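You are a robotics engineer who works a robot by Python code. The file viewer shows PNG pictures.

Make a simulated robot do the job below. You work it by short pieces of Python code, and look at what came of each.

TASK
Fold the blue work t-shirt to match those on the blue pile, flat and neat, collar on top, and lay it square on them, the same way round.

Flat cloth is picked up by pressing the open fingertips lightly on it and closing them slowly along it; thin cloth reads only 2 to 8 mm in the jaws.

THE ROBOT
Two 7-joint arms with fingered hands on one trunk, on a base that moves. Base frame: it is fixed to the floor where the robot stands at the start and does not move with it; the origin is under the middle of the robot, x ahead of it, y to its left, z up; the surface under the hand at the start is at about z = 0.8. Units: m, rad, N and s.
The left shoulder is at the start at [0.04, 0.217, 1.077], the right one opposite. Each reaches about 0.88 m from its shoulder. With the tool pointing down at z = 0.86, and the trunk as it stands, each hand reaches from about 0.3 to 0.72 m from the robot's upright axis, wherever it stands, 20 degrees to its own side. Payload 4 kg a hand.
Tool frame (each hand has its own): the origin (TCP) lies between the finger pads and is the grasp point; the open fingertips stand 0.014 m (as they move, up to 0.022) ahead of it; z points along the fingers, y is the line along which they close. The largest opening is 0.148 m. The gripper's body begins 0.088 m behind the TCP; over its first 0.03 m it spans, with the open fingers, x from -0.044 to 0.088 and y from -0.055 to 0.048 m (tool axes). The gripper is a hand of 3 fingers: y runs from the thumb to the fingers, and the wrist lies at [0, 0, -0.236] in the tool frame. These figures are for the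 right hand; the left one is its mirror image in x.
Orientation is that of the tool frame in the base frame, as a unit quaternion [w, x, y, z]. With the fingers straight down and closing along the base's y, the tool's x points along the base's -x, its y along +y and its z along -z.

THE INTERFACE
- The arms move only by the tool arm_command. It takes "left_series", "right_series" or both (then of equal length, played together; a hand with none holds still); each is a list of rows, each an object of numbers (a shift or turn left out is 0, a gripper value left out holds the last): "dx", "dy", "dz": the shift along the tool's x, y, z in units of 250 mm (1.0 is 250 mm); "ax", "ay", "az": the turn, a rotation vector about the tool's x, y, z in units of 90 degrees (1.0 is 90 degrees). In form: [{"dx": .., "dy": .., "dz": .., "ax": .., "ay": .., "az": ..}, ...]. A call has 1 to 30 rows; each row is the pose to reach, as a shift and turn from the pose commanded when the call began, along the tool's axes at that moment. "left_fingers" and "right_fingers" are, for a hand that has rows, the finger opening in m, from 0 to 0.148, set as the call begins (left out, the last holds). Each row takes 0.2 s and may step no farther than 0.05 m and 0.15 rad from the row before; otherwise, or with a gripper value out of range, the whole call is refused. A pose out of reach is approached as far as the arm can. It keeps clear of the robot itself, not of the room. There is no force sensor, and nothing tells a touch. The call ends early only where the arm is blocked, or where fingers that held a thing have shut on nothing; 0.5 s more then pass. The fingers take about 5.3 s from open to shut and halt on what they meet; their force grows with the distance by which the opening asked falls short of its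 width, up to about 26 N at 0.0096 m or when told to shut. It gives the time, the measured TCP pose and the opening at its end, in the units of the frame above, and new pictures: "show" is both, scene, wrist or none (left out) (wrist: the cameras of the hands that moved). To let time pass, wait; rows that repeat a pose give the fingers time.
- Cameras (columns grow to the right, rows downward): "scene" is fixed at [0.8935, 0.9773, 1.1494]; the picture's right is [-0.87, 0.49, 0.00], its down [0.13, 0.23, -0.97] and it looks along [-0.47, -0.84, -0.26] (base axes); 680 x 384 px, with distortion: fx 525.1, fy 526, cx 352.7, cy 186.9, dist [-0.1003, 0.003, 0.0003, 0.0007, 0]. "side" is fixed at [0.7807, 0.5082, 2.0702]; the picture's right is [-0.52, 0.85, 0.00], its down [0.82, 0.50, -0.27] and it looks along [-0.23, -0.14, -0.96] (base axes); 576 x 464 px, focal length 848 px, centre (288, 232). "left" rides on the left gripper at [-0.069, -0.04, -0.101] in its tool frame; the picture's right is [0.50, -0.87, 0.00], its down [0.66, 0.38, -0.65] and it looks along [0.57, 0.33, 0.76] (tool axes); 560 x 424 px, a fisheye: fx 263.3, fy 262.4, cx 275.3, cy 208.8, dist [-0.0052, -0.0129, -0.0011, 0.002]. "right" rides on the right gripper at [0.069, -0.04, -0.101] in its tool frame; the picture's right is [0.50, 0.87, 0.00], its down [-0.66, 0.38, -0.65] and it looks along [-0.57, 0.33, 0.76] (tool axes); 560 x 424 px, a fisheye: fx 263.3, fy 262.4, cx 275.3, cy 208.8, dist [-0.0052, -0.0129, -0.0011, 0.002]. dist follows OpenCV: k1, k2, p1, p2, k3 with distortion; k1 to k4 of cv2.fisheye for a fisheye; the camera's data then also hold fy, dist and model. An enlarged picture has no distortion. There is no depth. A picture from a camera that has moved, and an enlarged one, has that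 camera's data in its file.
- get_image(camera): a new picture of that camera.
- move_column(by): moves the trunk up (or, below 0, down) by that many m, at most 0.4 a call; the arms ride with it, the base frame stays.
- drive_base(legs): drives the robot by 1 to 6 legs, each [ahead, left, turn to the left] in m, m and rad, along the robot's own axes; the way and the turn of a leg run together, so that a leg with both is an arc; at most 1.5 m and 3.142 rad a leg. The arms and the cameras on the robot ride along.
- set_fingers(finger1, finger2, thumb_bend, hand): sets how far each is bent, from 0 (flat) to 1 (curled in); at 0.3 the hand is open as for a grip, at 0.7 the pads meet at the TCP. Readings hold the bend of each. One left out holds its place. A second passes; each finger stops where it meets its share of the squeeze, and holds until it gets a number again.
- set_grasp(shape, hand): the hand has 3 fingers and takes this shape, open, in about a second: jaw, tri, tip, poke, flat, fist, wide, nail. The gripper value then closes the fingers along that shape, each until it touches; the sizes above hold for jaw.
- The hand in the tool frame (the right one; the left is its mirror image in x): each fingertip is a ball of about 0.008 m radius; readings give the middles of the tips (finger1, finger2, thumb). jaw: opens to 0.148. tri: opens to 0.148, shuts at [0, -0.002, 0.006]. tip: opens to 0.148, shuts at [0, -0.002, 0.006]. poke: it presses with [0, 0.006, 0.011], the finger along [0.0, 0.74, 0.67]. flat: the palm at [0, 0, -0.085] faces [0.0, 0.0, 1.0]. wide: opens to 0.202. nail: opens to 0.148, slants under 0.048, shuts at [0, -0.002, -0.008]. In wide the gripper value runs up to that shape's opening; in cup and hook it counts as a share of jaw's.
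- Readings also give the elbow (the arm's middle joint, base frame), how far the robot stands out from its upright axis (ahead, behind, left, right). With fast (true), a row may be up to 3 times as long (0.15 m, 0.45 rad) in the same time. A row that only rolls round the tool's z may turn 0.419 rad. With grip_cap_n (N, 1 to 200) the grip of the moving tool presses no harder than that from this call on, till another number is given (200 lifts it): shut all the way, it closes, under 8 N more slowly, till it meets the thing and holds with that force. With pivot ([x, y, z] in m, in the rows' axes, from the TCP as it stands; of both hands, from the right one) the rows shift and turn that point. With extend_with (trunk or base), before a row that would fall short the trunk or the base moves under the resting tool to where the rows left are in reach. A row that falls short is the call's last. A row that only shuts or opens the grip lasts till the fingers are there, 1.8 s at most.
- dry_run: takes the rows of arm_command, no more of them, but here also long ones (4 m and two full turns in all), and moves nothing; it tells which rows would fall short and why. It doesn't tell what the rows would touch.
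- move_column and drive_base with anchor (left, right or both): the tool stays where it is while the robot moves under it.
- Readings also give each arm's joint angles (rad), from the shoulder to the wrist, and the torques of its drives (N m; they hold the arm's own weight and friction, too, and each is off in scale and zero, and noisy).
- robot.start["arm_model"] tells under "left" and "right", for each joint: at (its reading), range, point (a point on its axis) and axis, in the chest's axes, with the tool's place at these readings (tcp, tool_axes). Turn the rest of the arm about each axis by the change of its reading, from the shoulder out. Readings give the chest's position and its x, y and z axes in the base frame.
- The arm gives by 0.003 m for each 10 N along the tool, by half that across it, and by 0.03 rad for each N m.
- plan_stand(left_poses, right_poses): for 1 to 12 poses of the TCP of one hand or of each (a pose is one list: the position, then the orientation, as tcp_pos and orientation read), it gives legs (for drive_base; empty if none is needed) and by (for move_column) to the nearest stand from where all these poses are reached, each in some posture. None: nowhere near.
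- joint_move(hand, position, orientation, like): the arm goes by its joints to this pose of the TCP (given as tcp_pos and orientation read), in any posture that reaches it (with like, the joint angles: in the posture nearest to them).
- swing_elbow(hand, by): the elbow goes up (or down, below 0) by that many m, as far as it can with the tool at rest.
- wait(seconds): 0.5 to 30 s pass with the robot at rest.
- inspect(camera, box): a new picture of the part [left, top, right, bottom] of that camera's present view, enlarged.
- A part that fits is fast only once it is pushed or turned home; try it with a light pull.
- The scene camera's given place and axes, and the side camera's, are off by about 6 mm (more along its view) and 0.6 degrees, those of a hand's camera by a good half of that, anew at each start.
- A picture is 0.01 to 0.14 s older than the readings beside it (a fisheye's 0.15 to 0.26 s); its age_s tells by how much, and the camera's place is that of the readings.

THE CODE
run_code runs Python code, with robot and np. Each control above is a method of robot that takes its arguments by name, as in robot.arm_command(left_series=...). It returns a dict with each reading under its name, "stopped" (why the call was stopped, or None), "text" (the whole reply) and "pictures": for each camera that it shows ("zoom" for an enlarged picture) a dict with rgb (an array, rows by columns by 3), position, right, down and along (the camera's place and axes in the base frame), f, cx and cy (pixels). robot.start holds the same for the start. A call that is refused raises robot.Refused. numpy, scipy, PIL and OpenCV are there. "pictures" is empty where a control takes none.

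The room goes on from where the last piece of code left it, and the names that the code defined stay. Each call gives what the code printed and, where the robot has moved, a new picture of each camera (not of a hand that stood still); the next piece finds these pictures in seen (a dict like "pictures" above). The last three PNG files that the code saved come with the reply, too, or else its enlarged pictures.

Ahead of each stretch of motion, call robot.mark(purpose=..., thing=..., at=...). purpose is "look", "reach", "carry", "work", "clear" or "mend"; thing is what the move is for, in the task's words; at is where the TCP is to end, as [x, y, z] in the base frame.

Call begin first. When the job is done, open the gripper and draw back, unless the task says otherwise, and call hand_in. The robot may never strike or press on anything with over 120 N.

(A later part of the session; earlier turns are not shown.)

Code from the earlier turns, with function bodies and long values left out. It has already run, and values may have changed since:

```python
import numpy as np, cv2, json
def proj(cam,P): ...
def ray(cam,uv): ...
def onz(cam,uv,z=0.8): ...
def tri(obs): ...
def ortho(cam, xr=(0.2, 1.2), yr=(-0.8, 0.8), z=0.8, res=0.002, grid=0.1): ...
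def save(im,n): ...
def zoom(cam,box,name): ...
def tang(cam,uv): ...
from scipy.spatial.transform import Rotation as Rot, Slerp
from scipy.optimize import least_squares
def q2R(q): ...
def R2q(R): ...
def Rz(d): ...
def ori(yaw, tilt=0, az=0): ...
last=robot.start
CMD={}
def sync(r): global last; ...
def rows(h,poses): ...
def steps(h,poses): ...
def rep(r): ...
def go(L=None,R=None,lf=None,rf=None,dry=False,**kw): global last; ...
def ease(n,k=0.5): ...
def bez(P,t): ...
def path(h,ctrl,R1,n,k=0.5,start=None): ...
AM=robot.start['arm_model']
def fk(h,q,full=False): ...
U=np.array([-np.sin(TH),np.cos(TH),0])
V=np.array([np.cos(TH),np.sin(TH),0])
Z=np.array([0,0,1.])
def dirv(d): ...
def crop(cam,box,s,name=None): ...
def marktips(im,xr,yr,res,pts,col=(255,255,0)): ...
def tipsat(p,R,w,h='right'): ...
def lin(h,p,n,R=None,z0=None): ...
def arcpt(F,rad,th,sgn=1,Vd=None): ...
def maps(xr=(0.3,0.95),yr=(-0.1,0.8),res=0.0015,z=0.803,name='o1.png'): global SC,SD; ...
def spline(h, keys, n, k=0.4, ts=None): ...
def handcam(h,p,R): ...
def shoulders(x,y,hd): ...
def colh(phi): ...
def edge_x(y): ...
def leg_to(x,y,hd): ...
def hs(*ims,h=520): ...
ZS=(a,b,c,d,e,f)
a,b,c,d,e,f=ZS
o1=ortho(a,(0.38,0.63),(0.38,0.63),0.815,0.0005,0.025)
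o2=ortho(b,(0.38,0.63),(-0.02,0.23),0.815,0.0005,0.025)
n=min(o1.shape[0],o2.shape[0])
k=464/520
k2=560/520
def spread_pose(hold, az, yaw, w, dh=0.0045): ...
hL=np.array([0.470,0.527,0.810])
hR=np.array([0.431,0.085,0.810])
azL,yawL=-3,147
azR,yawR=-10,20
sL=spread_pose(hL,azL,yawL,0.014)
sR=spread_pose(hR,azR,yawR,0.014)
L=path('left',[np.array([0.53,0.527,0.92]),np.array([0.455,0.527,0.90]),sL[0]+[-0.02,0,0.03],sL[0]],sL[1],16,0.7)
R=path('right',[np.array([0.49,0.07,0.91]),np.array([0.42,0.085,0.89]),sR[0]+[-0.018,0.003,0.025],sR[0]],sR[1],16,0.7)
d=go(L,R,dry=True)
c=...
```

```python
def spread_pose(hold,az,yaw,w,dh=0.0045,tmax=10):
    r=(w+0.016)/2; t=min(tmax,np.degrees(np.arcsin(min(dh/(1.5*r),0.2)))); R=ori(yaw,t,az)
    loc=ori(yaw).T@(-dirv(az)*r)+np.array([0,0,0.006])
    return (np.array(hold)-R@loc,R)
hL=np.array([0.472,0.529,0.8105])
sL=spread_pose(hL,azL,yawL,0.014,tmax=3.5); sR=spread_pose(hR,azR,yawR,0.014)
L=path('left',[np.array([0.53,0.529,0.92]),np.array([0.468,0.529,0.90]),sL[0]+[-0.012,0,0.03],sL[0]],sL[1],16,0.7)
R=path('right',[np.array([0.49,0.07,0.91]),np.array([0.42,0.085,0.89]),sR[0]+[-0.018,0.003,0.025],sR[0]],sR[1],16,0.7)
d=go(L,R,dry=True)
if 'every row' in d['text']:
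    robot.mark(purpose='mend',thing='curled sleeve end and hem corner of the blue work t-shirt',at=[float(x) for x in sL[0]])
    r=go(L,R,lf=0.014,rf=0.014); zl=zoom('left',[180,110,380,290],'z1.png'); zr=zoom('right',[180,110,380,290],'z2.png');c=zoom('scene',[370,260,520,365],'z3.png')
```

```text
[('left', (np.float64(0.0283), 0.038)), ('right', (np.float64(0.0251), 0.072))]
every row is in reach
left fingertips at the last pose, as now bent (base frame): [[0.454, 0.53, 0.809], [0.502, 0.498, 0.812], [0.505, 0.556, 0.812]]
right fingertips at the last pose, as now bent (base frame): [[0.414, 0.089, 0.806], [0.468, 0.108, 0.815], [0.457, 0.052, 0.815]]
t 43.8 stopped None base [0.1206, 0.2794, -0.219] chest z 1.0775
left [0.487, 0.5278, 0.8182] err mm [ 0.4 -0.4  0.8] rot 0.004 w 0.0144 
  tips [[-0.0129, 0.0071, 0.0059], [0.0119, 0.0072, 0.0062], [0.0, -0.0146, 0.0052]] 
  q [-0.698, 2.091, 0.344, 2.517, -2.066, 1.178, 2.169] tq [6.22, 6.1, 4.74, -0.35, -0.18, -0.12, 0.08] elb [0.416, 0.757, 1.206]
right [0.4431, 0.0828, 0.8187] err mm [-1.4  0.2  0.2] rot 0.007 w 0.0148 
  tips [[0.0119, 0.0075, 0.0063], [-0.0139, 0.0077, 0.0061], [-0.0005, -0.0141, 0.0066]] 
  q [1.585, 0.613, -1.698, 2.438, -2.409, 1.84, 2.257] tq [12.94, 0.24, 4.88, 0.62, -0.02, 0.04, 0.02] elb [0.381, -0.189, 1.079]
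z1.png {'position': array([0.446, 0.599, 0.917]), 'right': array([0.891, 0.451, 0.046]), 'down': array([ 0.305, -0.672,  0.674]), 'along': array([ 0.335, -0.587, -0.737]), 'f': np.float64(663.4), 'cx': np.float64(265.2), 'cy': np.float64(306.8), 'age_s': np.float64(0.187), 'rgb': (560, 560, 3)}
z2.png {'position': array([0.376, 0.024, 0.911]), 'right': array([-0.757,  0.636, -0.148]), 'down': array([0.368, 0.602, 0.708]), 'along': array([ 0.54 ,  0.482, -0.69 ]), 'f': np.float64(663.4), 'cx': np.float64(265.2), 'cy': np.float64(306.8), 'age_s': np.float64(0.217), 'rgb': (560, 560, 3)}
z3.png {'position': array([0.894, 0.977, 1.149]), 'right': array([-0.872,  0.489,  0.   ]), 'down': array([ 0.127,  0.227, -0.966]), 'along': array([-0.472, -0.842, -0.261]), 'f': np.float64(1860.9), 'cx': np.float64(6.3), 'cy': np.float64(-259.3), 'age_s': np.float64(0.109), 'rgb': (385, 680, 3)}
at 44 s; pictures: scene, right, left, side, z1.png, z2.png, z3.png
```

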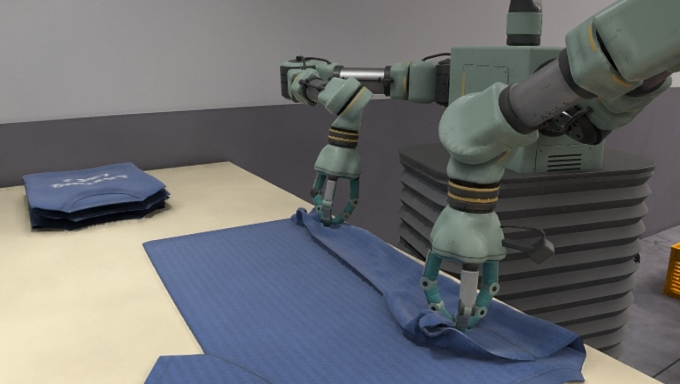

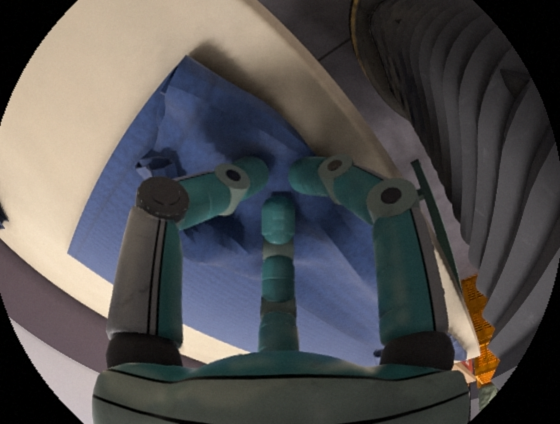

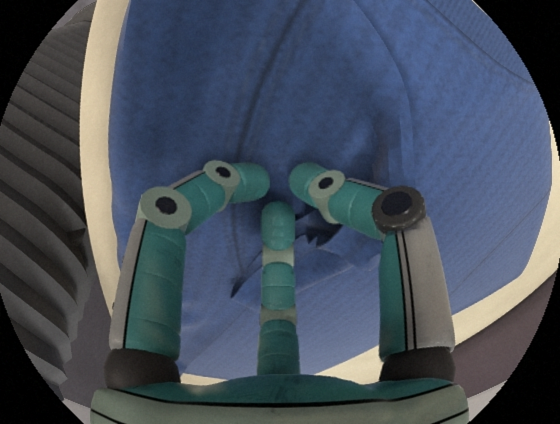

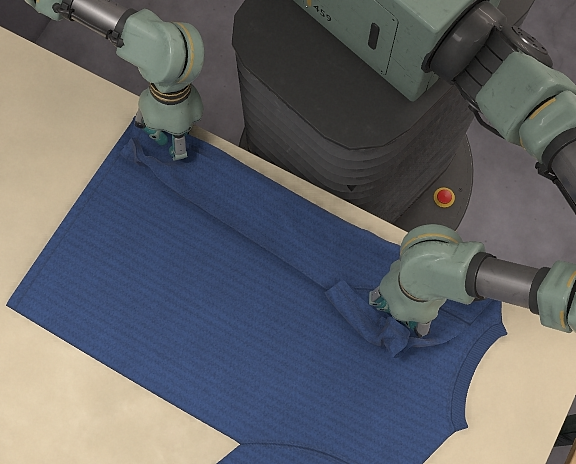

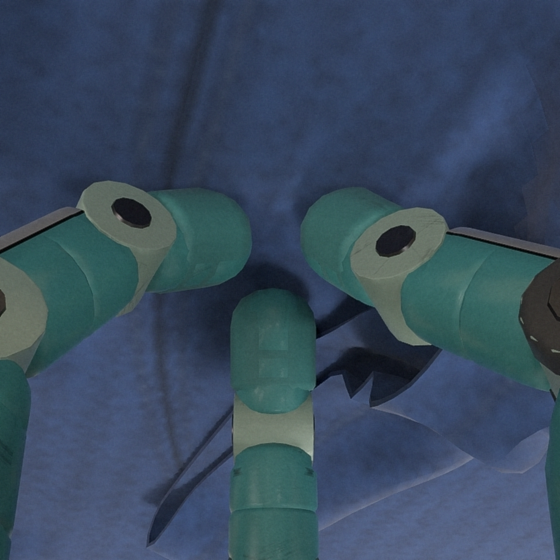

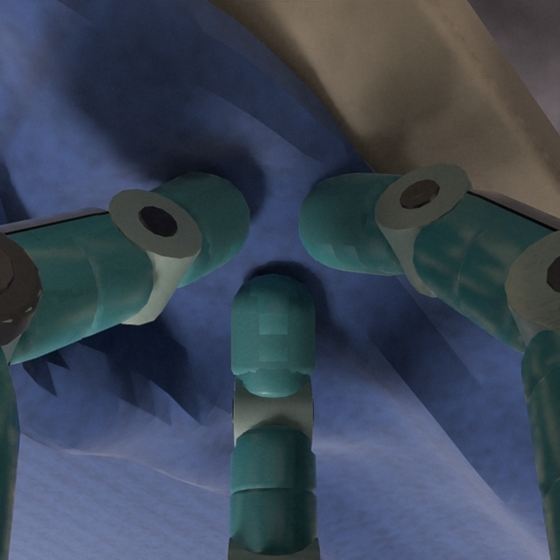

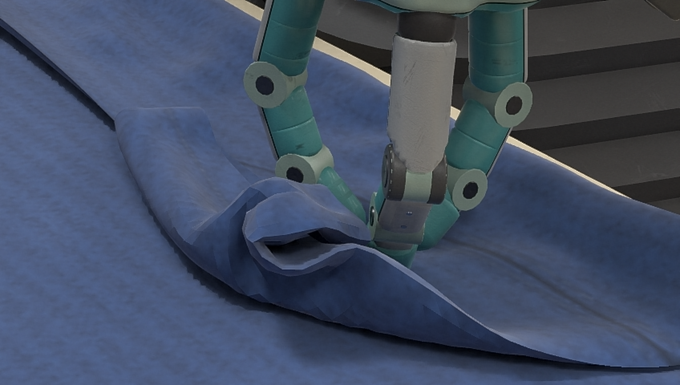

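```python
hL[2]=0.8097; hR[2]=0.8095
def spread(hold,az,yaw,w0,w1,n,t0=10,dh=0.0045):
    out=[]
    for i in range(1,n+1):
        w=min(w1,w0+0.028*0.2*i); out.append(spread_pose(hold,az,yaw,w,dh=dh,tmax=t0+0.5*i))
    return out
L=spread(hL,azL,yawL,0.014,0.148,24,t0=3.5); R=spread(hR,azR,yawR,0.014,0.122,24)
d=go(L,R,dry=True)
if 'every row' in d['text']:
    r=go(L,R,lf=0.148,rf=0.122); maps(); c=zoom('scene',[330,260,520,375],'z3.png'); zl=zoom('side',[90,90,510,400],'z1.png')
```

```text
[('left', (np.float64(0.0029), 0.009)), ('right', (np.float64(0.003), 0.023))]
every row is in reach
left fingertips at the last pose, as now bent (base frame): [[0.539, 0.526, 0.812], [0.56, 0.512, 0.813], [0.562, 0.537, 0.813]]
right fingertips at the last pose, as now bent (base frame): [[0.486, 0.076, 0.811], [0.509, 0.084, 0.812], [0.505, 0.059, 0.812]]
t 49.3 stopped None base [0.1206, 0.2794, -0.219] chest z 1.0774
left [0.553, 0.5244, 0.8196] err mm [-0.6 -0.3  0.9] rot 0.006 w 0.1474 
  tips [[-0.0702, 0.0414, 0.0058], [0.0713, 0.0405, 0.0062], [0.0011, -0.0815, 0.0064]] 
  q [-0.78, 2.175, 0.422, 2.26, -1.847, 1.119, 1.958] tq [8.82, 5.49, 5.09, -1.6, -0.21, -0.28, 0.08] elb [0.44, 0.733, 1.213]
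right [0.4978, 0.073, 0.8181] err mm [-0.8 -0.1 -0.4] rot 0.006 w 0.1221 
  tips [[0.06, 0.0343, 0.0054], [-0.0602, 0.0356, 0.0058], [0.0002, -0.0689, 0.0066]] 
  q [1.587, 0.599, -1.67, 2.124, -2.206, 1.789, 1.972] tq [14.96, -0.62, 5.58, 0.72, -0.27, -0.14, 0.05] elb [0.384, -0.185, 1.08]
z3.png {'position': array([0.894, 0.977, 1.149]), 'right': array([-0.872,  0.489,  0.   ]), 'down': array([ 0.127,  0.227, -0.966]), 'along': array([-0.472, -0.842, -0.261]), 'f': np.float64(1697.1), 'cx': np.float64(100.5), 'cy': np.float64(-236.4), 'age_s': np.float64(0.131), 'rgb': (385, 680, 3)}
z1.png {'position': array([0.781, 0.508, 2.07 ]), 'right': array([-0.521,  0.854,  0.   ]), 'down': array([ 0.821,  0.501, -0.274]), 'along': array([-0.234, -0.143, -0.962]), 'f': np.float64(1162.3), 'cx': np.float64(271.5), 'cy': np.float64(214.2), 'age_s': np.float64(0.106), 'rgb': (464, 576, 3)}
at 49 s; pictures: scene, right, left, side, o1.png, z3.png, z1.png
```

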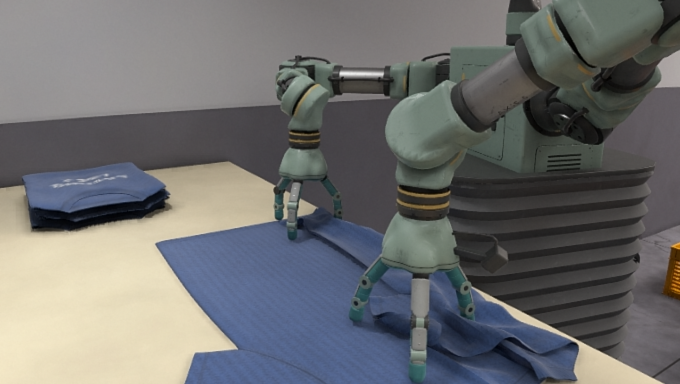

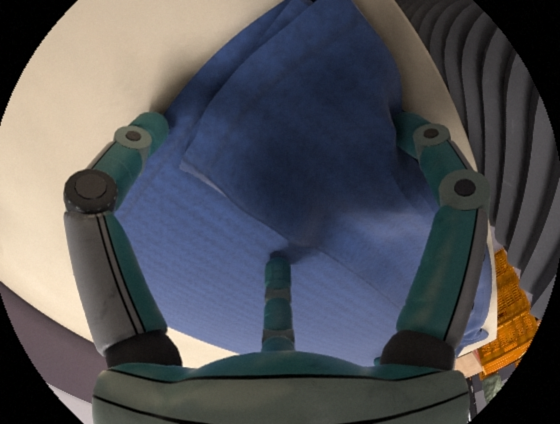

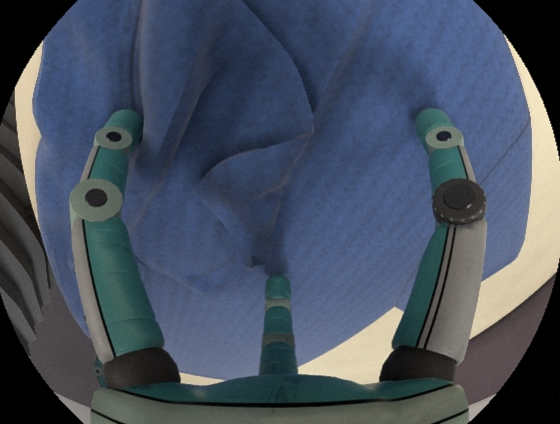

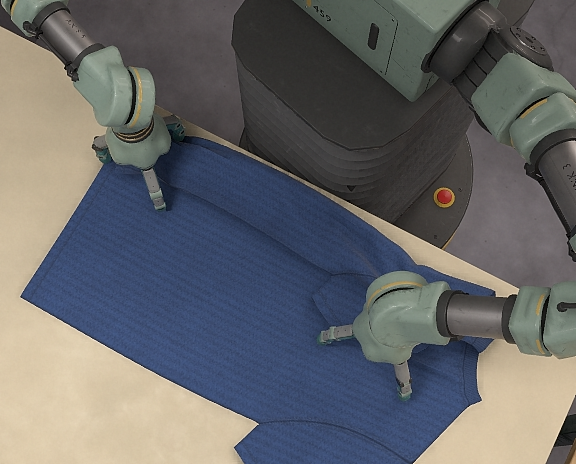

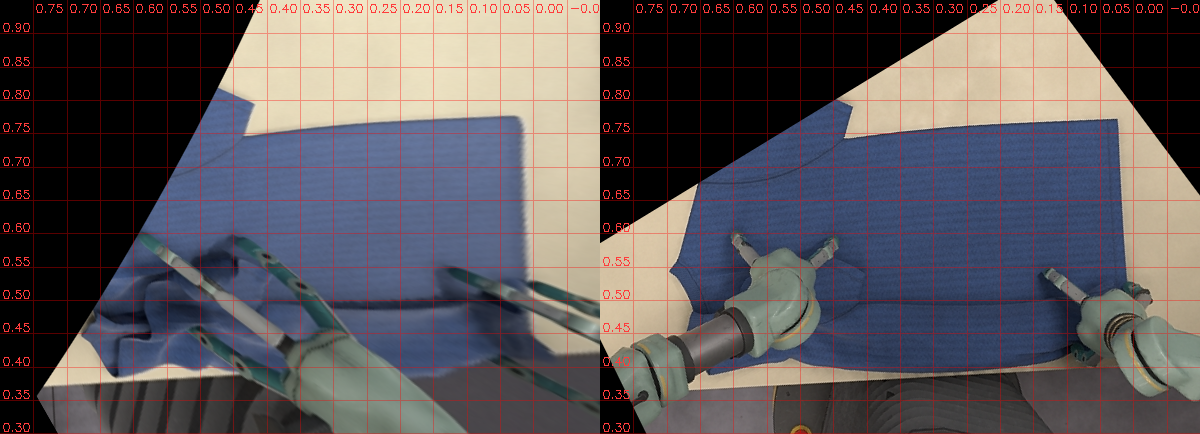

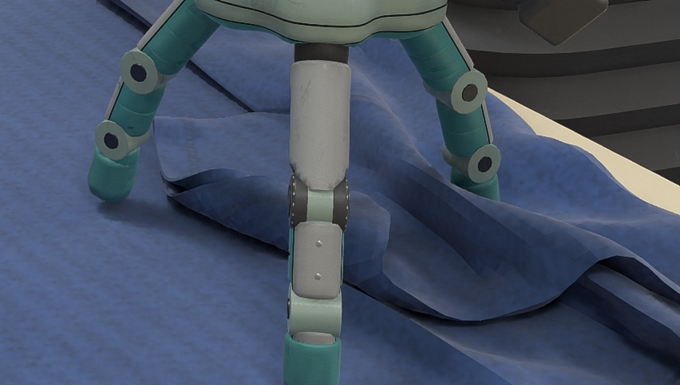

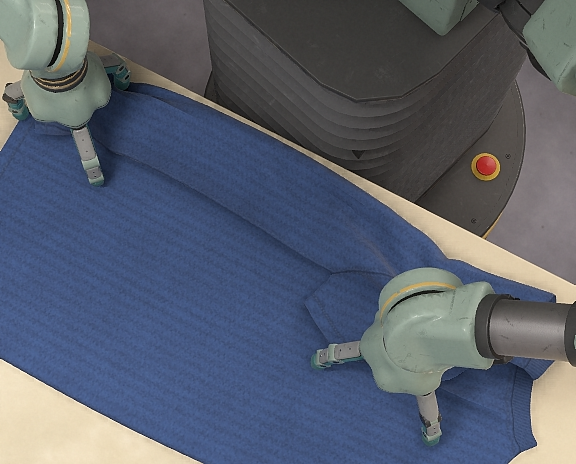

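```python
pl,pr=CMD['left'][0].copy(),CMD['right'][0].copy()
L=path('left',[pl+Z*0.07,np.array([0.62,0.54,0.93]),np.array([0.79,0.553,0.915])],ori(112),18,0.3)
R=path('right',[pr+Z*0.07,np.array([0.56,0.065,0.93]),np.array([0.725,0.056,0.915])],ori(48),18,0.3)
d=go(L,R,dry=True)
if 'every row' in d['text']:
    robot.mark(purpose='reach',thing='far sleeve and far hem corner of the blue work t-shirt',at=[0.81,0.553,0.816])
    r=go(L,R,lf=0.042,rf=0.042); maps(); c=zoom('scene',[290,180,600,384],'z3.png'); zl=zoom('side',[90,90,510,400],'z1.png')
```

```text
[('left', (np.float64(0.0225), 0.039)), ('right', (np.float64(0.0217), 0.031))]
every row is in reach
left fingertips at the last pose, as now bent (base frame): [[0.726, 0.602, 0.909], [0.779, 0.471, 0.909], [0.866, 0.583, 0.909]]
right fingertips at the last pose, as now bent (base frame): [[0.659, 0.035, 0.909], [0.739, 0.125, 0.909], [0.777, 0.01, 0.909]]
t 53.7 stopped None base [0.1206, 0.2794, -0.219] chest z 1.0771
left [0.7899, 0.5522, 0.9152] err mm [-0.1 -0.8  0.2] rot 0.002 w 0.0417 
  tips [[-0.0241, 0.0137, 0.006], [0.0257, 0.0161, 0.0059], [0.0001, -0.0285, 0.0058]] 
  q [-1.028, 2.519, 0.576, 1.066, -1.295, 1.522, 0.269] tq [14.37, 3.5, 4.34, -4.79, -0.01, -0.05, 0.09] elb [0.519, 0.619, 1.215]
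right [0.7249, 0.0559, 0.9145] err mm [-0.1 -0.1 -0.5] rot 0.005 w 0.0425 
  tips [[0.0241, 0.0137, 0.0066], [-0.0245, 0.0137, 0.0066], [0.0001, -0.0287, 0.0059]] 
  q [1.782, 0.152, -1.799, 0.86, -1.89, 1.888, 0.588] tq [20.31, -0.65, 4.88, -1.0, -0.03, -0.03, 0.06] elb [0.457, -0.043, 1.148]
z3.png {'position': array([0.894, 0.977, 1.149]), 'right': array([-0.872,  0.489,  0.   ]), 'down': array([ 0.127,  0.227, -0.966]), 'along': array([-0.472, -0.842, -0.261]), 'f': np.float64(955.7), 'cx': np.float64(164.1), 'cy': np.float64(12.8), 'age_s': np.float64(0.115), 'rgb': (385, 680, 3)}
z1.png {'position': array([0.781, 0.508, 2.07 ]), 'right': array([-0.521,  0.854,  0.   ]), 'down': array([ 0.821,  0.501, -0.274]), 'along': array([-0.234, -0.143, -0.962]), 'f': np.float64(1162.3), 'cx': np.float64(271.5), 'cy': np.float64(214.2), 'age_s': np.float64(0.123), 'rgb': (464, 576, 3)}
at 54 s; pictures: scene, right, left, side, o1.png, z3.png, z1.png
```

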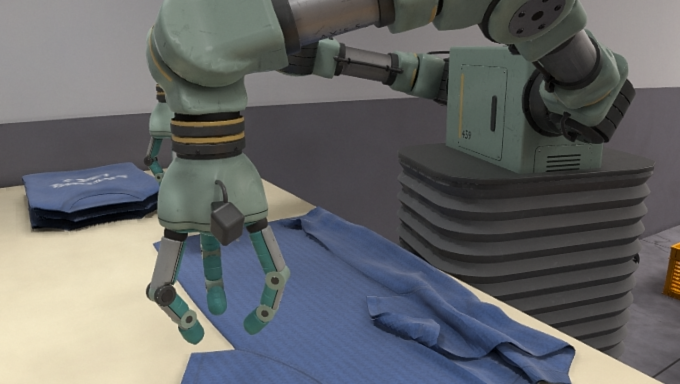

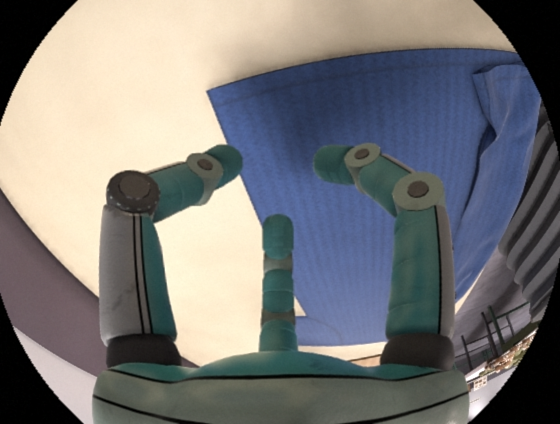

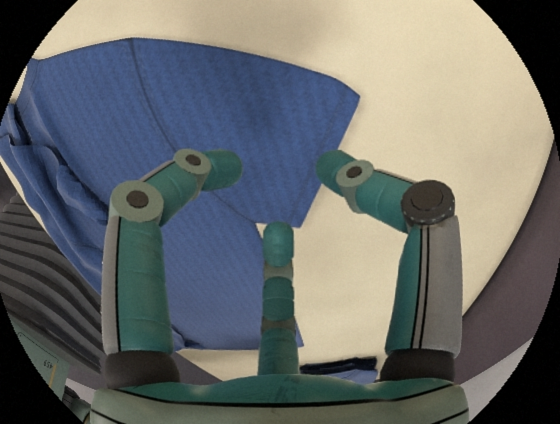

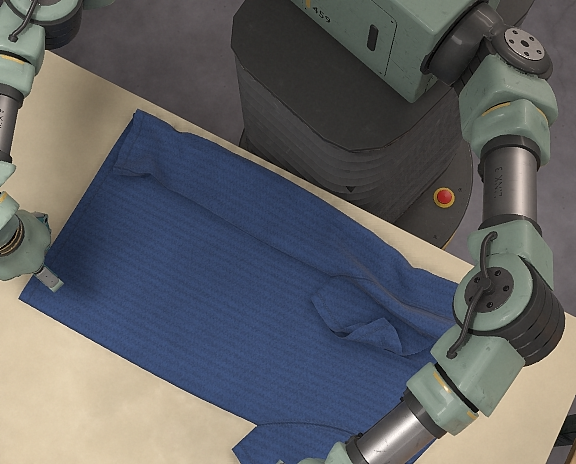

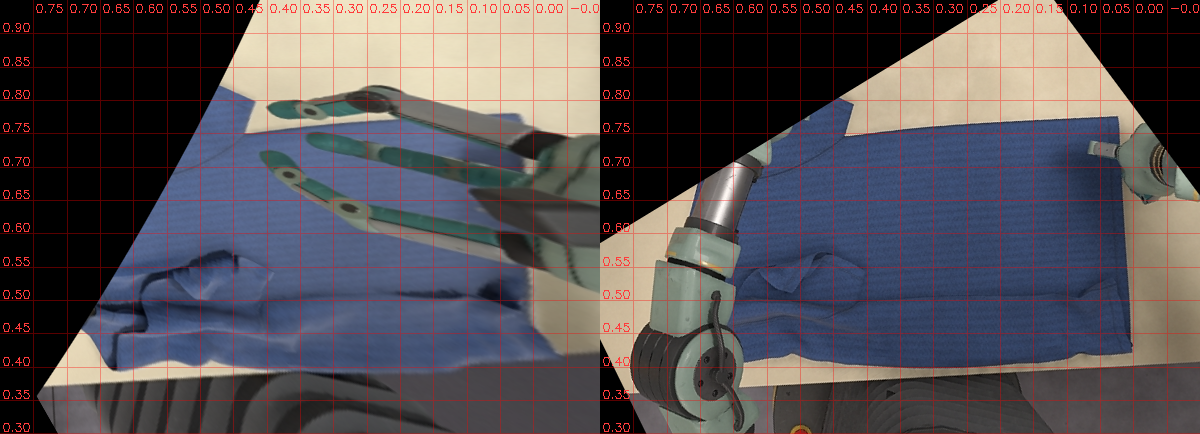

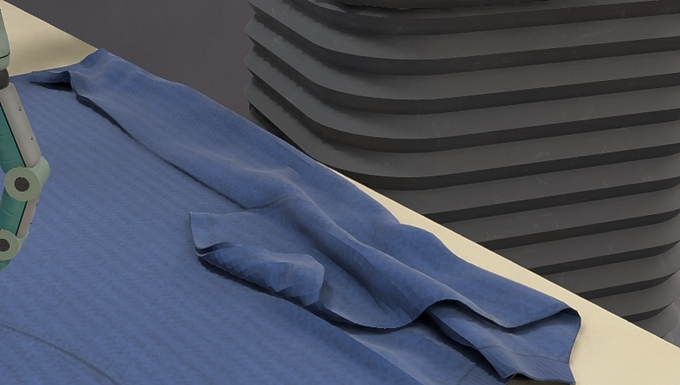

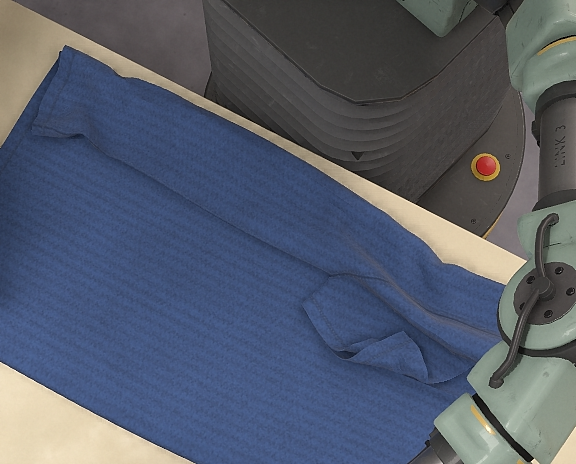

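```python
S5=dict(seen); l5,r5=S5['left'],S5['right']
tipF=onz(l5,(359.5,96),0.802); hemF=onz(r5,(207.5,91),0.802)
print(tipF,hemF,'low',onz(l5,(301,227),0.802),'shoulder',onz(l5,(133,38),0.802),'collar',onz(l5,(33,58),0.802))
tipF[2]=hemF[2]=0
gL=tipF-dirv(21)*0.043; gR=hemF-dirv(-42)*0.044; print(gL,gR)
xr,yr=(0.65,0.85),(-0.03,0.17); a=marktips(ortho(r5,xr,yr,0.802,0.0004,0.05),xr,yr,0.0004,tipsat(gR,ori(48),0.042))
xr,yr=(0.72,0.92),(0.45,0.65); b=marktips(ortho(l5,xr,yr,0.802,0.0004,0.05),xr,yr,0.0004,tipsat(gL,ori(112),0.042))
n=min(a.shape[0],b.shape[0]); save(np.hstack([b[:n],a[:n]]),'o1.png')
L=path('left',[gL+Z*0.87,gL+Z*0.8143],ori(112),8,1.0); R=path('right',[gR+Z*0.87,gR+Z*0.8147],ori(48),8,1.0)
d=go(L,R,dry=True)
```

```text
[0.86262765 0.56278444 0.802     ] [0.77462641 0.01967144 0.802     ] low [0.79955726 0.41583966 0.802     ] shoulder [0.68415056 0.64999145 0.802     ] collar [0.55376613 0.68934447 0.802     ]
[0.82248369 0.54737461 0.        ] [0.74192804 0.04911319 0.        ]
[('left', (np.float64(0.0195), 0.0)), ('right', (np.float64(0.019), 0.0))]
left hand would fall short: row 4, 5, 6, 7, 8 (row 4: joint 1, 2 at its end (1 is at the shoulder); short by 0.015 m and 0.0 rad; another posture of the arm reaches the last pose; with extend_with the robot looks for a place from which the rows are in reach)
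left fingertips at the last pose, as now bent (base frame): [[0.8, 0.565, 0.808], [0.818, 0.518, 0.808], [0.85, 0.558, 0.808]]
right fingertips at the last pose, as now bent (base frame): [[0.716, 0.041, 0.809], [0.749, 0.078, 0.809], [0.764, 0.03, 0.809]]
at 54 s; pictures: scene, side, o1.png
```

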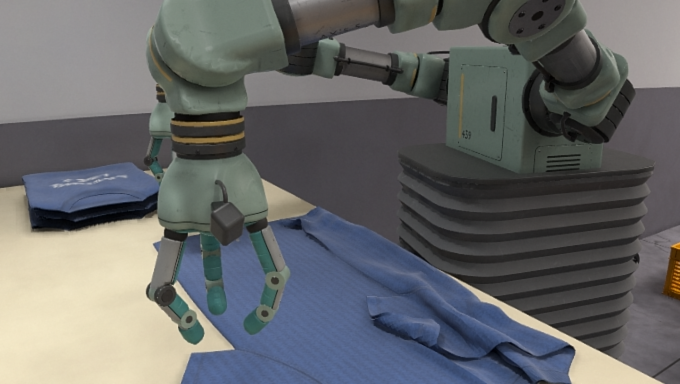

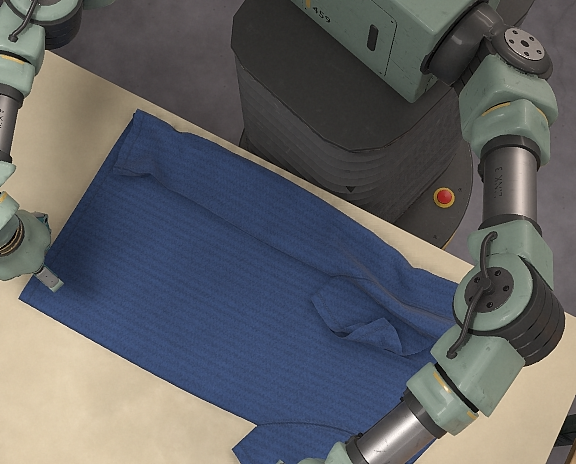

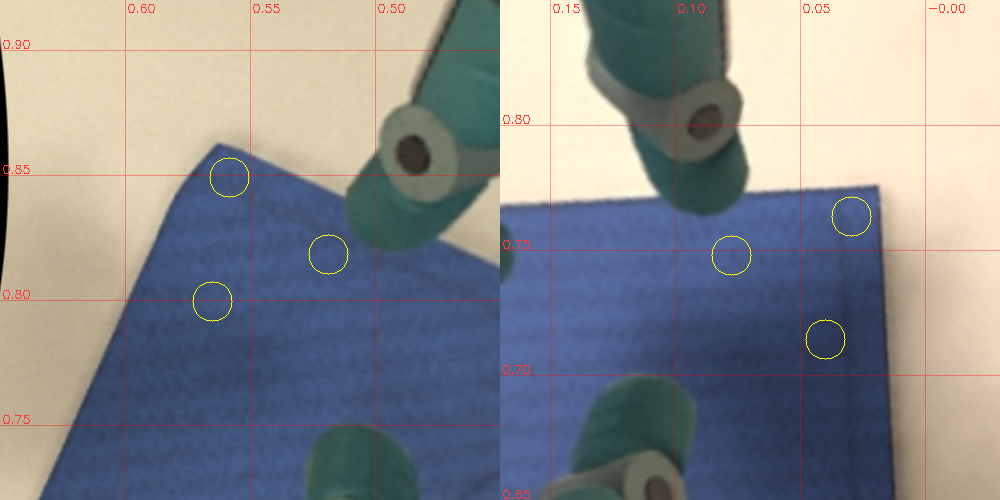

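```python
def ik(h,p,R,base,q0,cz=1.077,margin=0.03,wreg=0.002):
    Rb=Rz(base[2]); c=np.array([base[0],base[1],cz])+Rb@np.array([0.0026,0.0032,0])
    Rc=Rb@np.array([[1,0,0.0038],[0,1,0.0019],[-0.0038,-0.0019,1]])
    pl=Rc.T@(np.array(p)-c); Rl=Rc.T@R
    lim=np.array(AM[h]['range']); lo=lim[:,0]+margin; hi=lim[:,1]-margin; q0=np.clip(q0,lo+1e-4,hi-1e-4)
    def f(q):
        a,b=fk(h,q); return np.r_[a-pl,0.3*Rot.from_matrix(Rl.T@b).as_rotvec(),wreg*(q-q0)]
    s=least_squares(f,q0,bounds=(lo,hi),xtol=1e-6,ftol=1e-6); e=f(s.x)
    pts=[c+Rc@x for x in fk(h,s.x,True)[2]]
    return s.x,np.linalg.norm(e[:3]),np.linalg.norm(e[3:6])/0.3,pts
B=(0.1206,0.2794,-12.55); ql=np.array(last['left_joint angles']); qr=np.array(last['right_joint angles'])
print(ik('left',CMD['left'][0],CMD['left'][1],B,ql)[:3])
for dz in(0,0.04,0.07,0.10,0.13,0.16):
    o=[]
    for p,R in[(gL+Z*0.815,ori(112)),(gL+Z*0.835+V*0.065,ori(112,22,0)),(np.array([0.67,0.53,0.93]),ori(112,20,0)),(np.array([0.52,0.53,0.84]),ori(112,0,0)),(np.array([0.52,0.53,0.84]),ori(112,40,0))]:
        q,e,a,pts=ik('left',p,R,B,ql,1.077-dz); o.append((round(e,4),round(a,3),q[:4].round(2).tolist()))
    print(dz,*o,sep='\n   ')
```

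```text
(array([-1.05839784,  2.53363933,  0.58094332,  1.012211  , -1.28535445,
        1.53852108,  0.23472765]), np.float64(3.1962341938971267e-06), np.float64(1.0139949488559883e-05))
0
   (np.float64(0.0336), np.float64(0.076), [-1.12, 2.54, 0.43, 1.15])
   (np.float64(0.0213), np.float64(0.036), [-1.12, 2.54, 0.42, 1.16])
   (np.float64(0.0), np.float64(0.0), [-0.72, 2.13, 0.68, 2.04])
   (np.float64(0.0), np.float64(0.0), [-0.81, 2.02, 0.61, 2.34])
   (np.float64(0.0747), np.float64(0.151), [-1.12, 1.7, 0.84, 2.48])
0.04
   (np.float64(0.0228), np.float64(0.055), [-1.12, 2.54, 0.52, 1.05])
   (np.float64(0.0087), np.float64(0.017), [-1.12, 2.54, 0.52, 1.06])
   (np.float64(0.0), np.float64(0.0), [-0.61, 2.16, 0.65, 2.01])
   (np.float64(0.0), np.float64(0.0), [-0.66, 2.03, 0.58, 2.33])
   (np.float64(0.0738), np.float64(0.173), [-1.12, 1.69, 1.11, 2.48])
0.07
   (np.float64(0.0171), np.float64(0.043), [-1.12, 2.54, 0.6, 0.98])
   (np.float64(0.0023), np.float64(0.005), [-1.12, 2.54, 0.6, 0.99])
   (np.float64(0.0), np.float64(0.0), [-0.53, 2.2, 0.63, 1.97])
   (np.float64(0.0), np.float64(0.0), [-0.56, 2.06, 0.56, 2.31])
   (np.float64(0.0704), np.float64(0.175), [-1.09, 1.7, 1.26, 2.48])
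0.1
   (np.float64(0.0134), np.float64(0.035), [-1.12, 2.54, 0.69, 0.92])
   (np.float64(0.0), np.float64(0.0), [-1.11, 2.54, 0.67, 0.94])
   (np.float64(0.0), np.float64(0.0), [-0.47, 2.24, 0.61, 1.92])
   (np.float64(0.0), np.float64(0.0), [-0.46, 2.09, 0.54, 2.28])
   (np.float64(0.0651), np.float64(0.167), [-0.97, 1.72, 1.3, 2.48])
0.13
   (np.float64(0.0116), np.float64(0.03), [-1.12, 2.54, 0.79, 0.85])
   (np.float64(0.0), np.float64(0.0), [-1.08, 2.54, 0.73, 0.9])
   (np.float64(0.0), np.float64(0.0), [-0.41, 2.28, 0.59, 1.87])
   (np.float64(0.0), np.float64(0.0), [-0.37, 2.12, 0.53, 2.24])
   (np.float64(0.0579), np.float64(0.151), [-0.85, 1.76, 1.31, 2.48])
0.16
   (np.float64(0.0116), np.float64(0.03), [-1.12, 2.54, 0.91, 0.8])
   (np.float64(0.0), np.float64(0.0), [-1.08, 2.54, 0.83, 0.84])
   (np.float64(0.0), np.float64(0.0), [-0.36, 2.32, 0.58, 1.8])
   (np.float64(0.0), np.float64(0.0), [-0.29, 2.17, 0.51, 2.2])
   (np.float64(0.049), np.float64(0.128), [-0.69, 1.79, 1.26, 2.48])
at 54 s; pictures: none, as the robot has not moved
```

```python
rng=np.random.default_rng(0); sols=[]
tp,tR=gL+Z*0.90,ori(112)
for i in range(40):
    q0=np.array([rng.uniform(1,2.6),rng.uniform(0,1.2),rng.uniform(-2.4,2.4),0.8,rng.uniform(-2.5,2.5),rng.uniform(-2.5,2.5),rng.uniform(-2,2)])
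    q,e,a,pts=ik('left',tp,tR,B,q0)
    if e<1e-3 and a<0.01 and q[1]<1.57 and pts[3][2]>1.05: sols.append((q,pts[3]))
def sweep(h,qa,qb,base):
    Rb=Rz(base[2]); c=np.array([base[0],base[1],1.077]); T=[];W=[];E=[]
    for t in np.linspace(0,1,21):
        p,R,pts=fk(h,qa+(qb-qa)*t,True); T.append(c+Rb@p); W.append(c+Rb@pts[5]); E.append(c+Rb@pts[3])
    return np.array(T),np.array(W),np.array(E)
for q,el in sorted(sols,key=lambda s:np.abs(s[0]-ql).sum())[:10]:
    T,W,E=sweep('left',ql,q,B); print(q.round(2),'elb',el.round(2),'dev',np.linalg.norm(T-T[0],axis=1).max().round(2),'min z',T[:,2].min().round(2),W[:,2].min().round(2),E[:,2].min().round(2))
```

```text
[ 1.87  0.58 -2.23  0.73 -1.57  1.74  0.1 ] elb [0.55 0.59 1.15] dev 0.46 min z 0.68 0.89 0.99
[ 1.88  0.57 -2.28  0.73 -1.52  1.72  0.1 ] elb [0.55 0.59 1.16] dev 0.46 min z 0.68 0.88 0.99
[ 1.8   0.61 -1.99  0.73 -1.82  1.85  0.09] elb [0.55 0.6  1.14] dev 0.46 min z 0.7 0.91 0.99
[ 1.75  0.63 -1.83  0.73 -1.98  1.92  0.06] elb [0.55 0.6  1.13] dev 0.46 min z 0.71 0.92 0.99
[ 1.71  0.63 -1.7   0.73 -2.12  1.99  0.04] elb [0.55 0.6  1.12] dev 0.46 min z 0.72 0.93 0.99
[ 1.94  0.51 -2.54  0.73 -1.25  1.63  0.08] elb [0.55 0.58 1.17] dev 0.46 min z 0.66 0.85 0.99
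[ 1.94  0.51 -2.54  0.73 -1.25  1.63  0.08] elb [0.55 0.58 1.17] dev 0.46 min z 0.66 0.85 0.99
[ 1.51  0.6  -1.06  0.73 -2.83  2.33 -0.2 ] elb [0.55 0.6  1.07] dev 0.47 min z 0.74 0.96 0.98
[ 1.94  0.15  2.54  0.73  0.07  1.55 -0.38] elb [0.56 0.48 1.18] dev 0.86 min z 0.75 0.88 0.96
[ 1.94  0.15  2.54  0.73  0.07  1.55 -0.38] elb [0.56 0.48 1.18] dev 0.86 min z 0.75 0.88 0.96
at 54 s; pictures: none, as the robot has not moved
```

```python
robot.mark(purpose='reach',thing='far sleeve of the blue work t-shirt',at=[float(gL[0]),float(gL[1]),0.816])
try:
    r=robot.joint_move(hand='left',position=[float(gL[0]),float(gL[1]),0.92],orientation=[float(x) for x in R2q(ori(112))],like=[1.8,0.61,-1.99,0.73,-1.82,1.85,0.09])
    last=r; CMD['left']=(np.array([gL[0],gL[1],0.92]),ori(112)); rep(r)
except robot.Refused as e: print('refused',e)
```

```text
t 62.0 stopped None base [0.1206, 0.2794, -0.219] chest z 1.0765
left [0.8223, 0.5476, 0.9205] err mm [-0.2  0.2  0.5] rot 0.002 w 0.0417 
  tips [[-0.0241, 0.0137, 0.006], [0.0257, 0.0161, 0.0059], [0.0001, -0.0285, 0.0058]] 
  q [1.852, 0.639, -1.972, 0.787, -1.861, 1.901, 0.096] tq [15.11, -1.53, 5.08, -2.01, -0.03, -0.07, 0.05] elb [0.543, 0.609, 1.152]
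right [0.7254, 0.0561, 0.9142] err mm [ 0.4  0.1 -0.8] rot 0.005 w 0.0425 
  tips [[0.0241, 0.0137, 0.0066], [-0.0245, 0.0137, 0.0066], [0.0001, -0.0287, 0.0059]] 
  q [1.787, 0.152, -1.808, 0.86, -1.88, 1.883, 0.592] tq [21.12, 0.05, 4.8, -0.63, 0.02, 0.04, 0.08] elb [0.457, -0.043, 1.149]
at 62 s; pictures: scene, left, side
```

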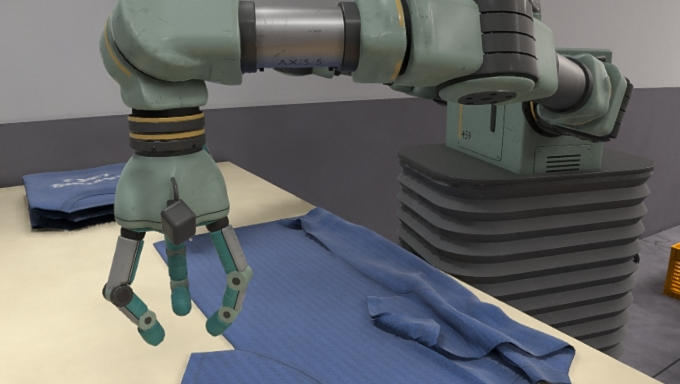

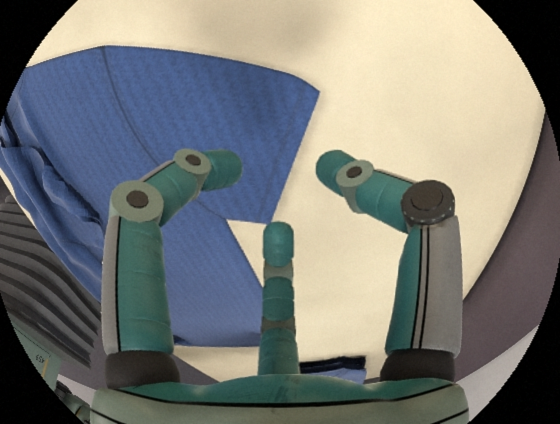

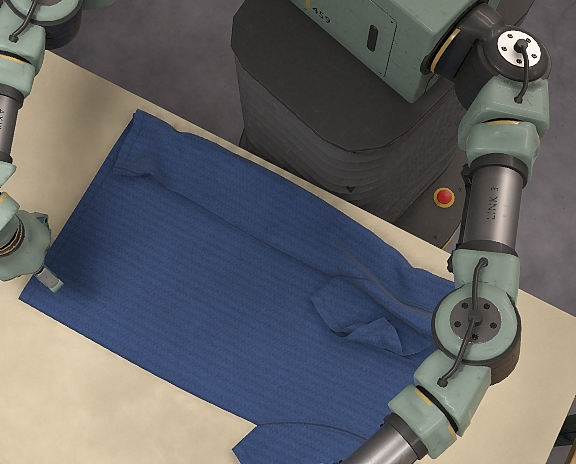

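```python
print(onz(seen['left'],(319.5,91.5),0.802))
L=path('left',[gL+Z*0.8143],ori(112),8,1.0); R=path('right',[gR+Z*0.87,gR+Z*0.8147],ori(48),8,1.0)
d=go(L,R,dry=True)
if 'every row' in d['text']:
    r=go(L,R)
    if abs(r['left_tcp_pos'][2]-0.816)<0.003 and abs(r['right_tcp_pos'][2]-0.816)<0.003:
        pL=gL-dirv(21)*0.006-U*0.004; pR=gR-dirv(-42)*0.007+U*0.004; pL[2]=0.8140; pR[2]=0.8144
        r=go(lin('left',pL,8,z0=pL[2]),lin('right',pR,8,z0=pR[2]),lf=0.0,rf=0.0)
    zl=zoom('left',[180,110,380,290],'z1.png'); zr=zoom('right',[180,110,380,290],'z2.png')
```

```text
[0.86154969 0.56272787 0.802     ]
[('left', (np.float64(0.0194), 0.0)), ('right', (np.float64(0.019), 0.0))]
every row is in reach
left fingertips at the last pose, as now bent (base frame): [[0.8, 0.565, 0.808], [0.818, 0.519, 0.808], [0.849, 0.558, 0.808]]
right fingertips at the last pose, as now bent (base frame): [[0.716, 0.041, 0.809], [0.749, 0.078, 0.809], [0.764, 0.03, 0.809]]
t 64.2 stopped None base [0.1206, 0.2794, -0.219] chest z 1.0766
left [0.8217, 0.5476, 0.8163] err mm [-0.8  0.2  2. ] rot 0.003 w 0.0417 
  tips [[-0.0241, 0.0137, 0.006], [0.0257, 0.0161, 0.0059], [0.0001, -0.0285, 0.0058]] 
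  q [1.655, 0.67, -1.901, 0.84, -1.843, 1.684, 0.232] tq [12.8, -0.62, 4.25, -1.55, 0.19, 0.05, -0.02] elb [0.548, 0.618, 1.093]
right [0.7425, 0.0494, 0.816] err mm [0.6 0.3 1.3] rot 0.007 w 0.0429 
  tips [[0.0249, 0.0142, 0.0055], [-0.0245, 0.0137, 0.0066], [0.0001, -0.0287, 0.0059]] 
  q [1.609, 0.099, -1.81, 0.716, -1.897, 1.726, 0.579] tq [19.17, -0.97, 3.79, -0.4, 0.06, 0.19, 0.0] elb [0.469, -0.026, 1.084]
t 66.5 stopped None base [0.1206, 0.2794, -0.219] chest z 1.0766
left [0.8168, 0.5412, 0.817] err mm [-0.3 -0.   3. ] rot 0.004 w 0.0 
  tips [[-0.0077, 0.0049, 0.0065], [0.0083, 0.0063, 0.0066], [0.001, -0.0077, 0.0068]] 
  q [1.66, 0.682, -1.897, 0.888, -1.85, 1.677, 0.272] tq [11.11, -0.7, 3.52, -1.43, 0.09, 0.06, -0.04] elb [0.547, 0.622, 1.095]
right [0.7376, 0.0581, 0.8174] err mm [1.1 0.3 3. ] rot 0.009 w 0.0 
  tips [[0.0085, 0.005, 0.0073], [-0.0092, 0.005, 0.0076], [0.0, -0.0079, 0.0078]] 
  q [1.614, 0.11, -1.806, 0.77, -1.902, 1.721, 0.628] tq [17.05, -0.88, 3.28, -0.07, 0.08, 0.09, 0.1] elb [0.468, -0.029, 1.086]
z1.png {'position': array([0.828, 0.621, 0.917]), 'right': array([ 0.99 , -0.14 ,  0.001]), 'down': array([-0.106, -0.744,  0.66 ]), 'along': array([-0.091, -0.653, -0.752]), 'f': np.float64(663.4), 'cx': np.float64(265.2), 'cy': np.float64(306.8), 'age_s': np.float64(0.198), 'rgb': (560, 560, 3)}
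z2.png {'position': array([ 0.721, -0.02 ,  0.917]), 'right': array([-0.978,  0.206, -0.003]), 'down': array([0.154, 0.74 , 0.655]), 'along': array([ 0.138,  0.64 , -0.756]), 'f': np.float64(663.4), 'cx': np.float64(265.2), 'cy': np.float64(306.8), 'age_s': np.float64(0.196), 'rgb': (560, 560, 3)}
at 67 s; pictures: scene, right, left, side, z1.png, z2.png
```

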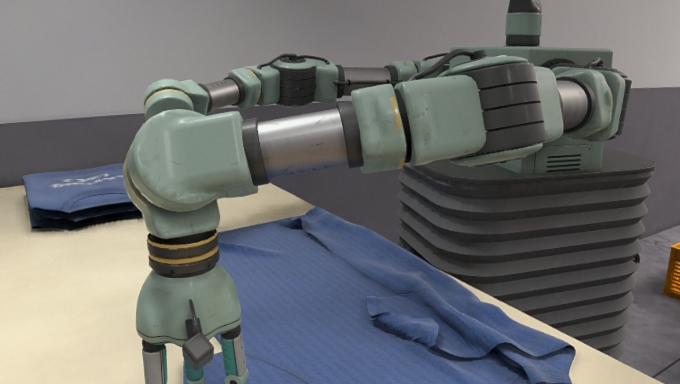

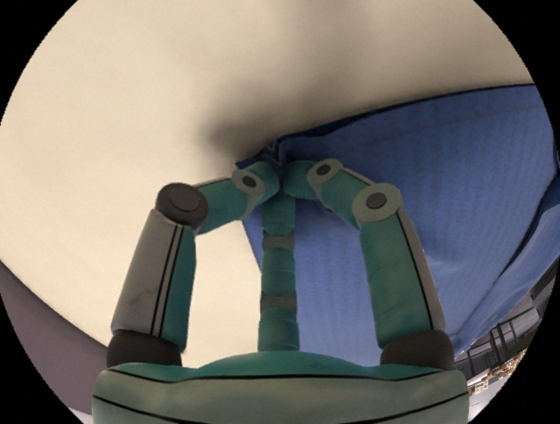

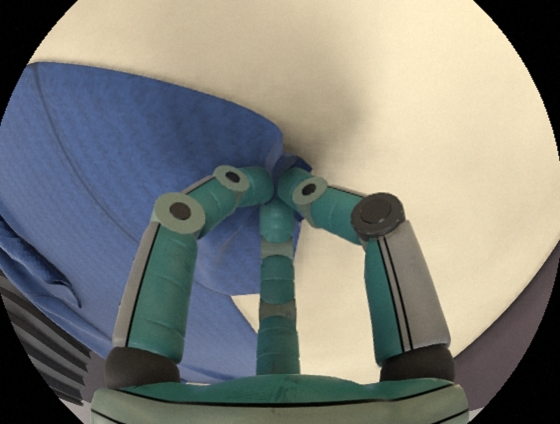

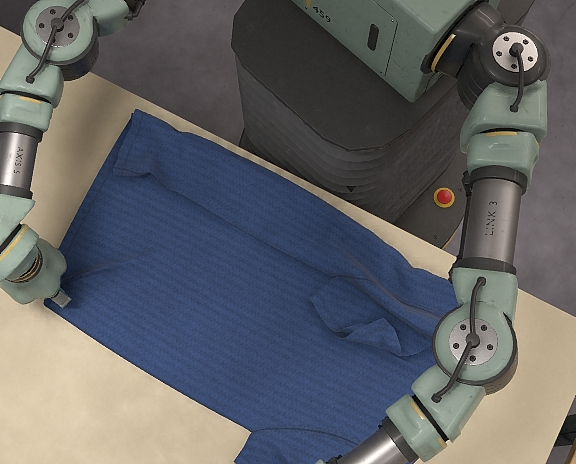

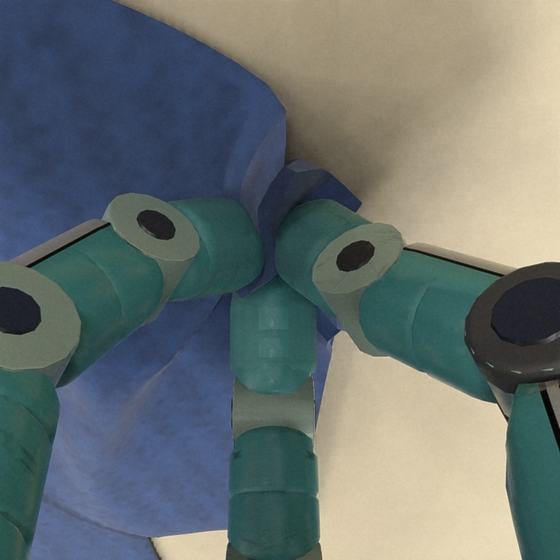

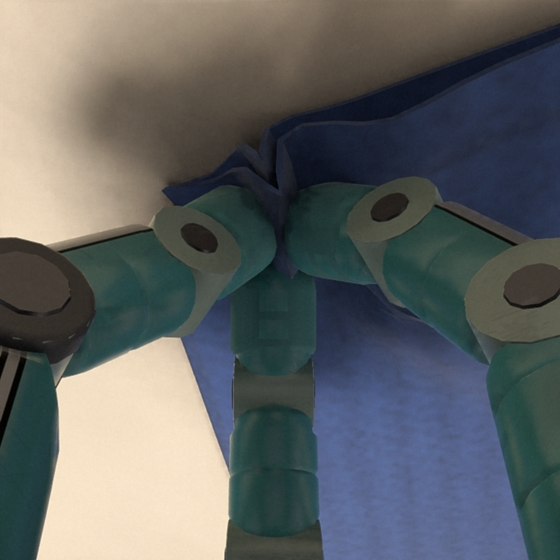

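```python
pl,pr=CMD['left'][0].copy(),CMD['right'][0].copy()
eL=pl+V*0.078-U*0.006; eL[2]=0.845; eR=pr+V*0.038-U*0.002; eR[2]=0.832
L=path('left',[pl+Z*0.025+V*0.01,eL],ori(108,22,3),9,0.8); R=path('right',[pr+Z*0.018+V*0.004,eR],ori(48,12,3),9,0.8)
d=go(L,R,dry=True)
if 'every row' in d['text']:
    robot.mark(purpose='work',thing='blue work t-shirt: pull it smooth and fold the far side in',at=eL.tolist())
    r=go(L,R); maps(); c=zoom('scene',[290,180,600,384],'z3.png')
```

```text
[('left', (np.float64(0.0147), 0.06)), ('right', (np.float64(0.0072), 0.032))]
every row is in reach
left fingertips at the last pose, as now bent (base frame): [[0.89, 0.546, 0.836], [0.895, 0.53, 0.837], [0.905, 0.542, 0.841]]
right fingertips at the last pose, as now bent (base frame): [[0.768, 0.056, 0.824], [0.779, 0.069, 0.826], [0.782, 0.054, 0.827]]
t 71.9 stopped None base [0.1206, 0.2794, -0.219] chest z 1.0765
left [0.8947, 0.5393, 0.8446] err mm [-0.6 -0.4 -0.4] rot 0.002 w 0.0 
  tips [[-0.0089, 0.0056, 0.0063], [0.0083, 0.0063, 0.0066], [-0.0003, -0.0077, 0.0064]] 
  q [1.656, 0.723, -1.81, 0.995, -2.004, 1.325, 0.48] tq [14.85, -0.27, 6.04, -1.76, -0.27, -0.3, 0.08] elb [0.541, 0.634, 1.095]
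right [0.775, 0.0586, 0.8313] err mm [ 0.5  0.6 -0.7] rot 0.006 w 0.0 
  tips [[0.0086, 0.0055, 0.0054], [-0.0078, 0.005, 0.0057], [-0.0003, -0.0067, 0.0073]] 
  q [1.616, 0.173, -1.738, 0.902, -1.974, 1.515, 0.806] tq [20.92, 0.39, 5.03, 0.26, -0.15, -0.15, 0.08] elb [0.461, -0.051, 1.089]
z3.png {'position': array([0.894, 0.977, 1.149]), 'right': array([-0.872,  0.489,  0.   ]), 'down': array([ 0.127,  0.227, -0.966]), 'along': array([-0.472, -0.842, -0.261]), 'f': np.float64(955.7), 'cx': np.float64(164.1), 'cy': np.float64(12.8), 'age_s': np.float64(0.118), 'rgb': (385, 680, 3)}
at 72 s; pictures: scene, right, left, side, o1.png, z3.png
```

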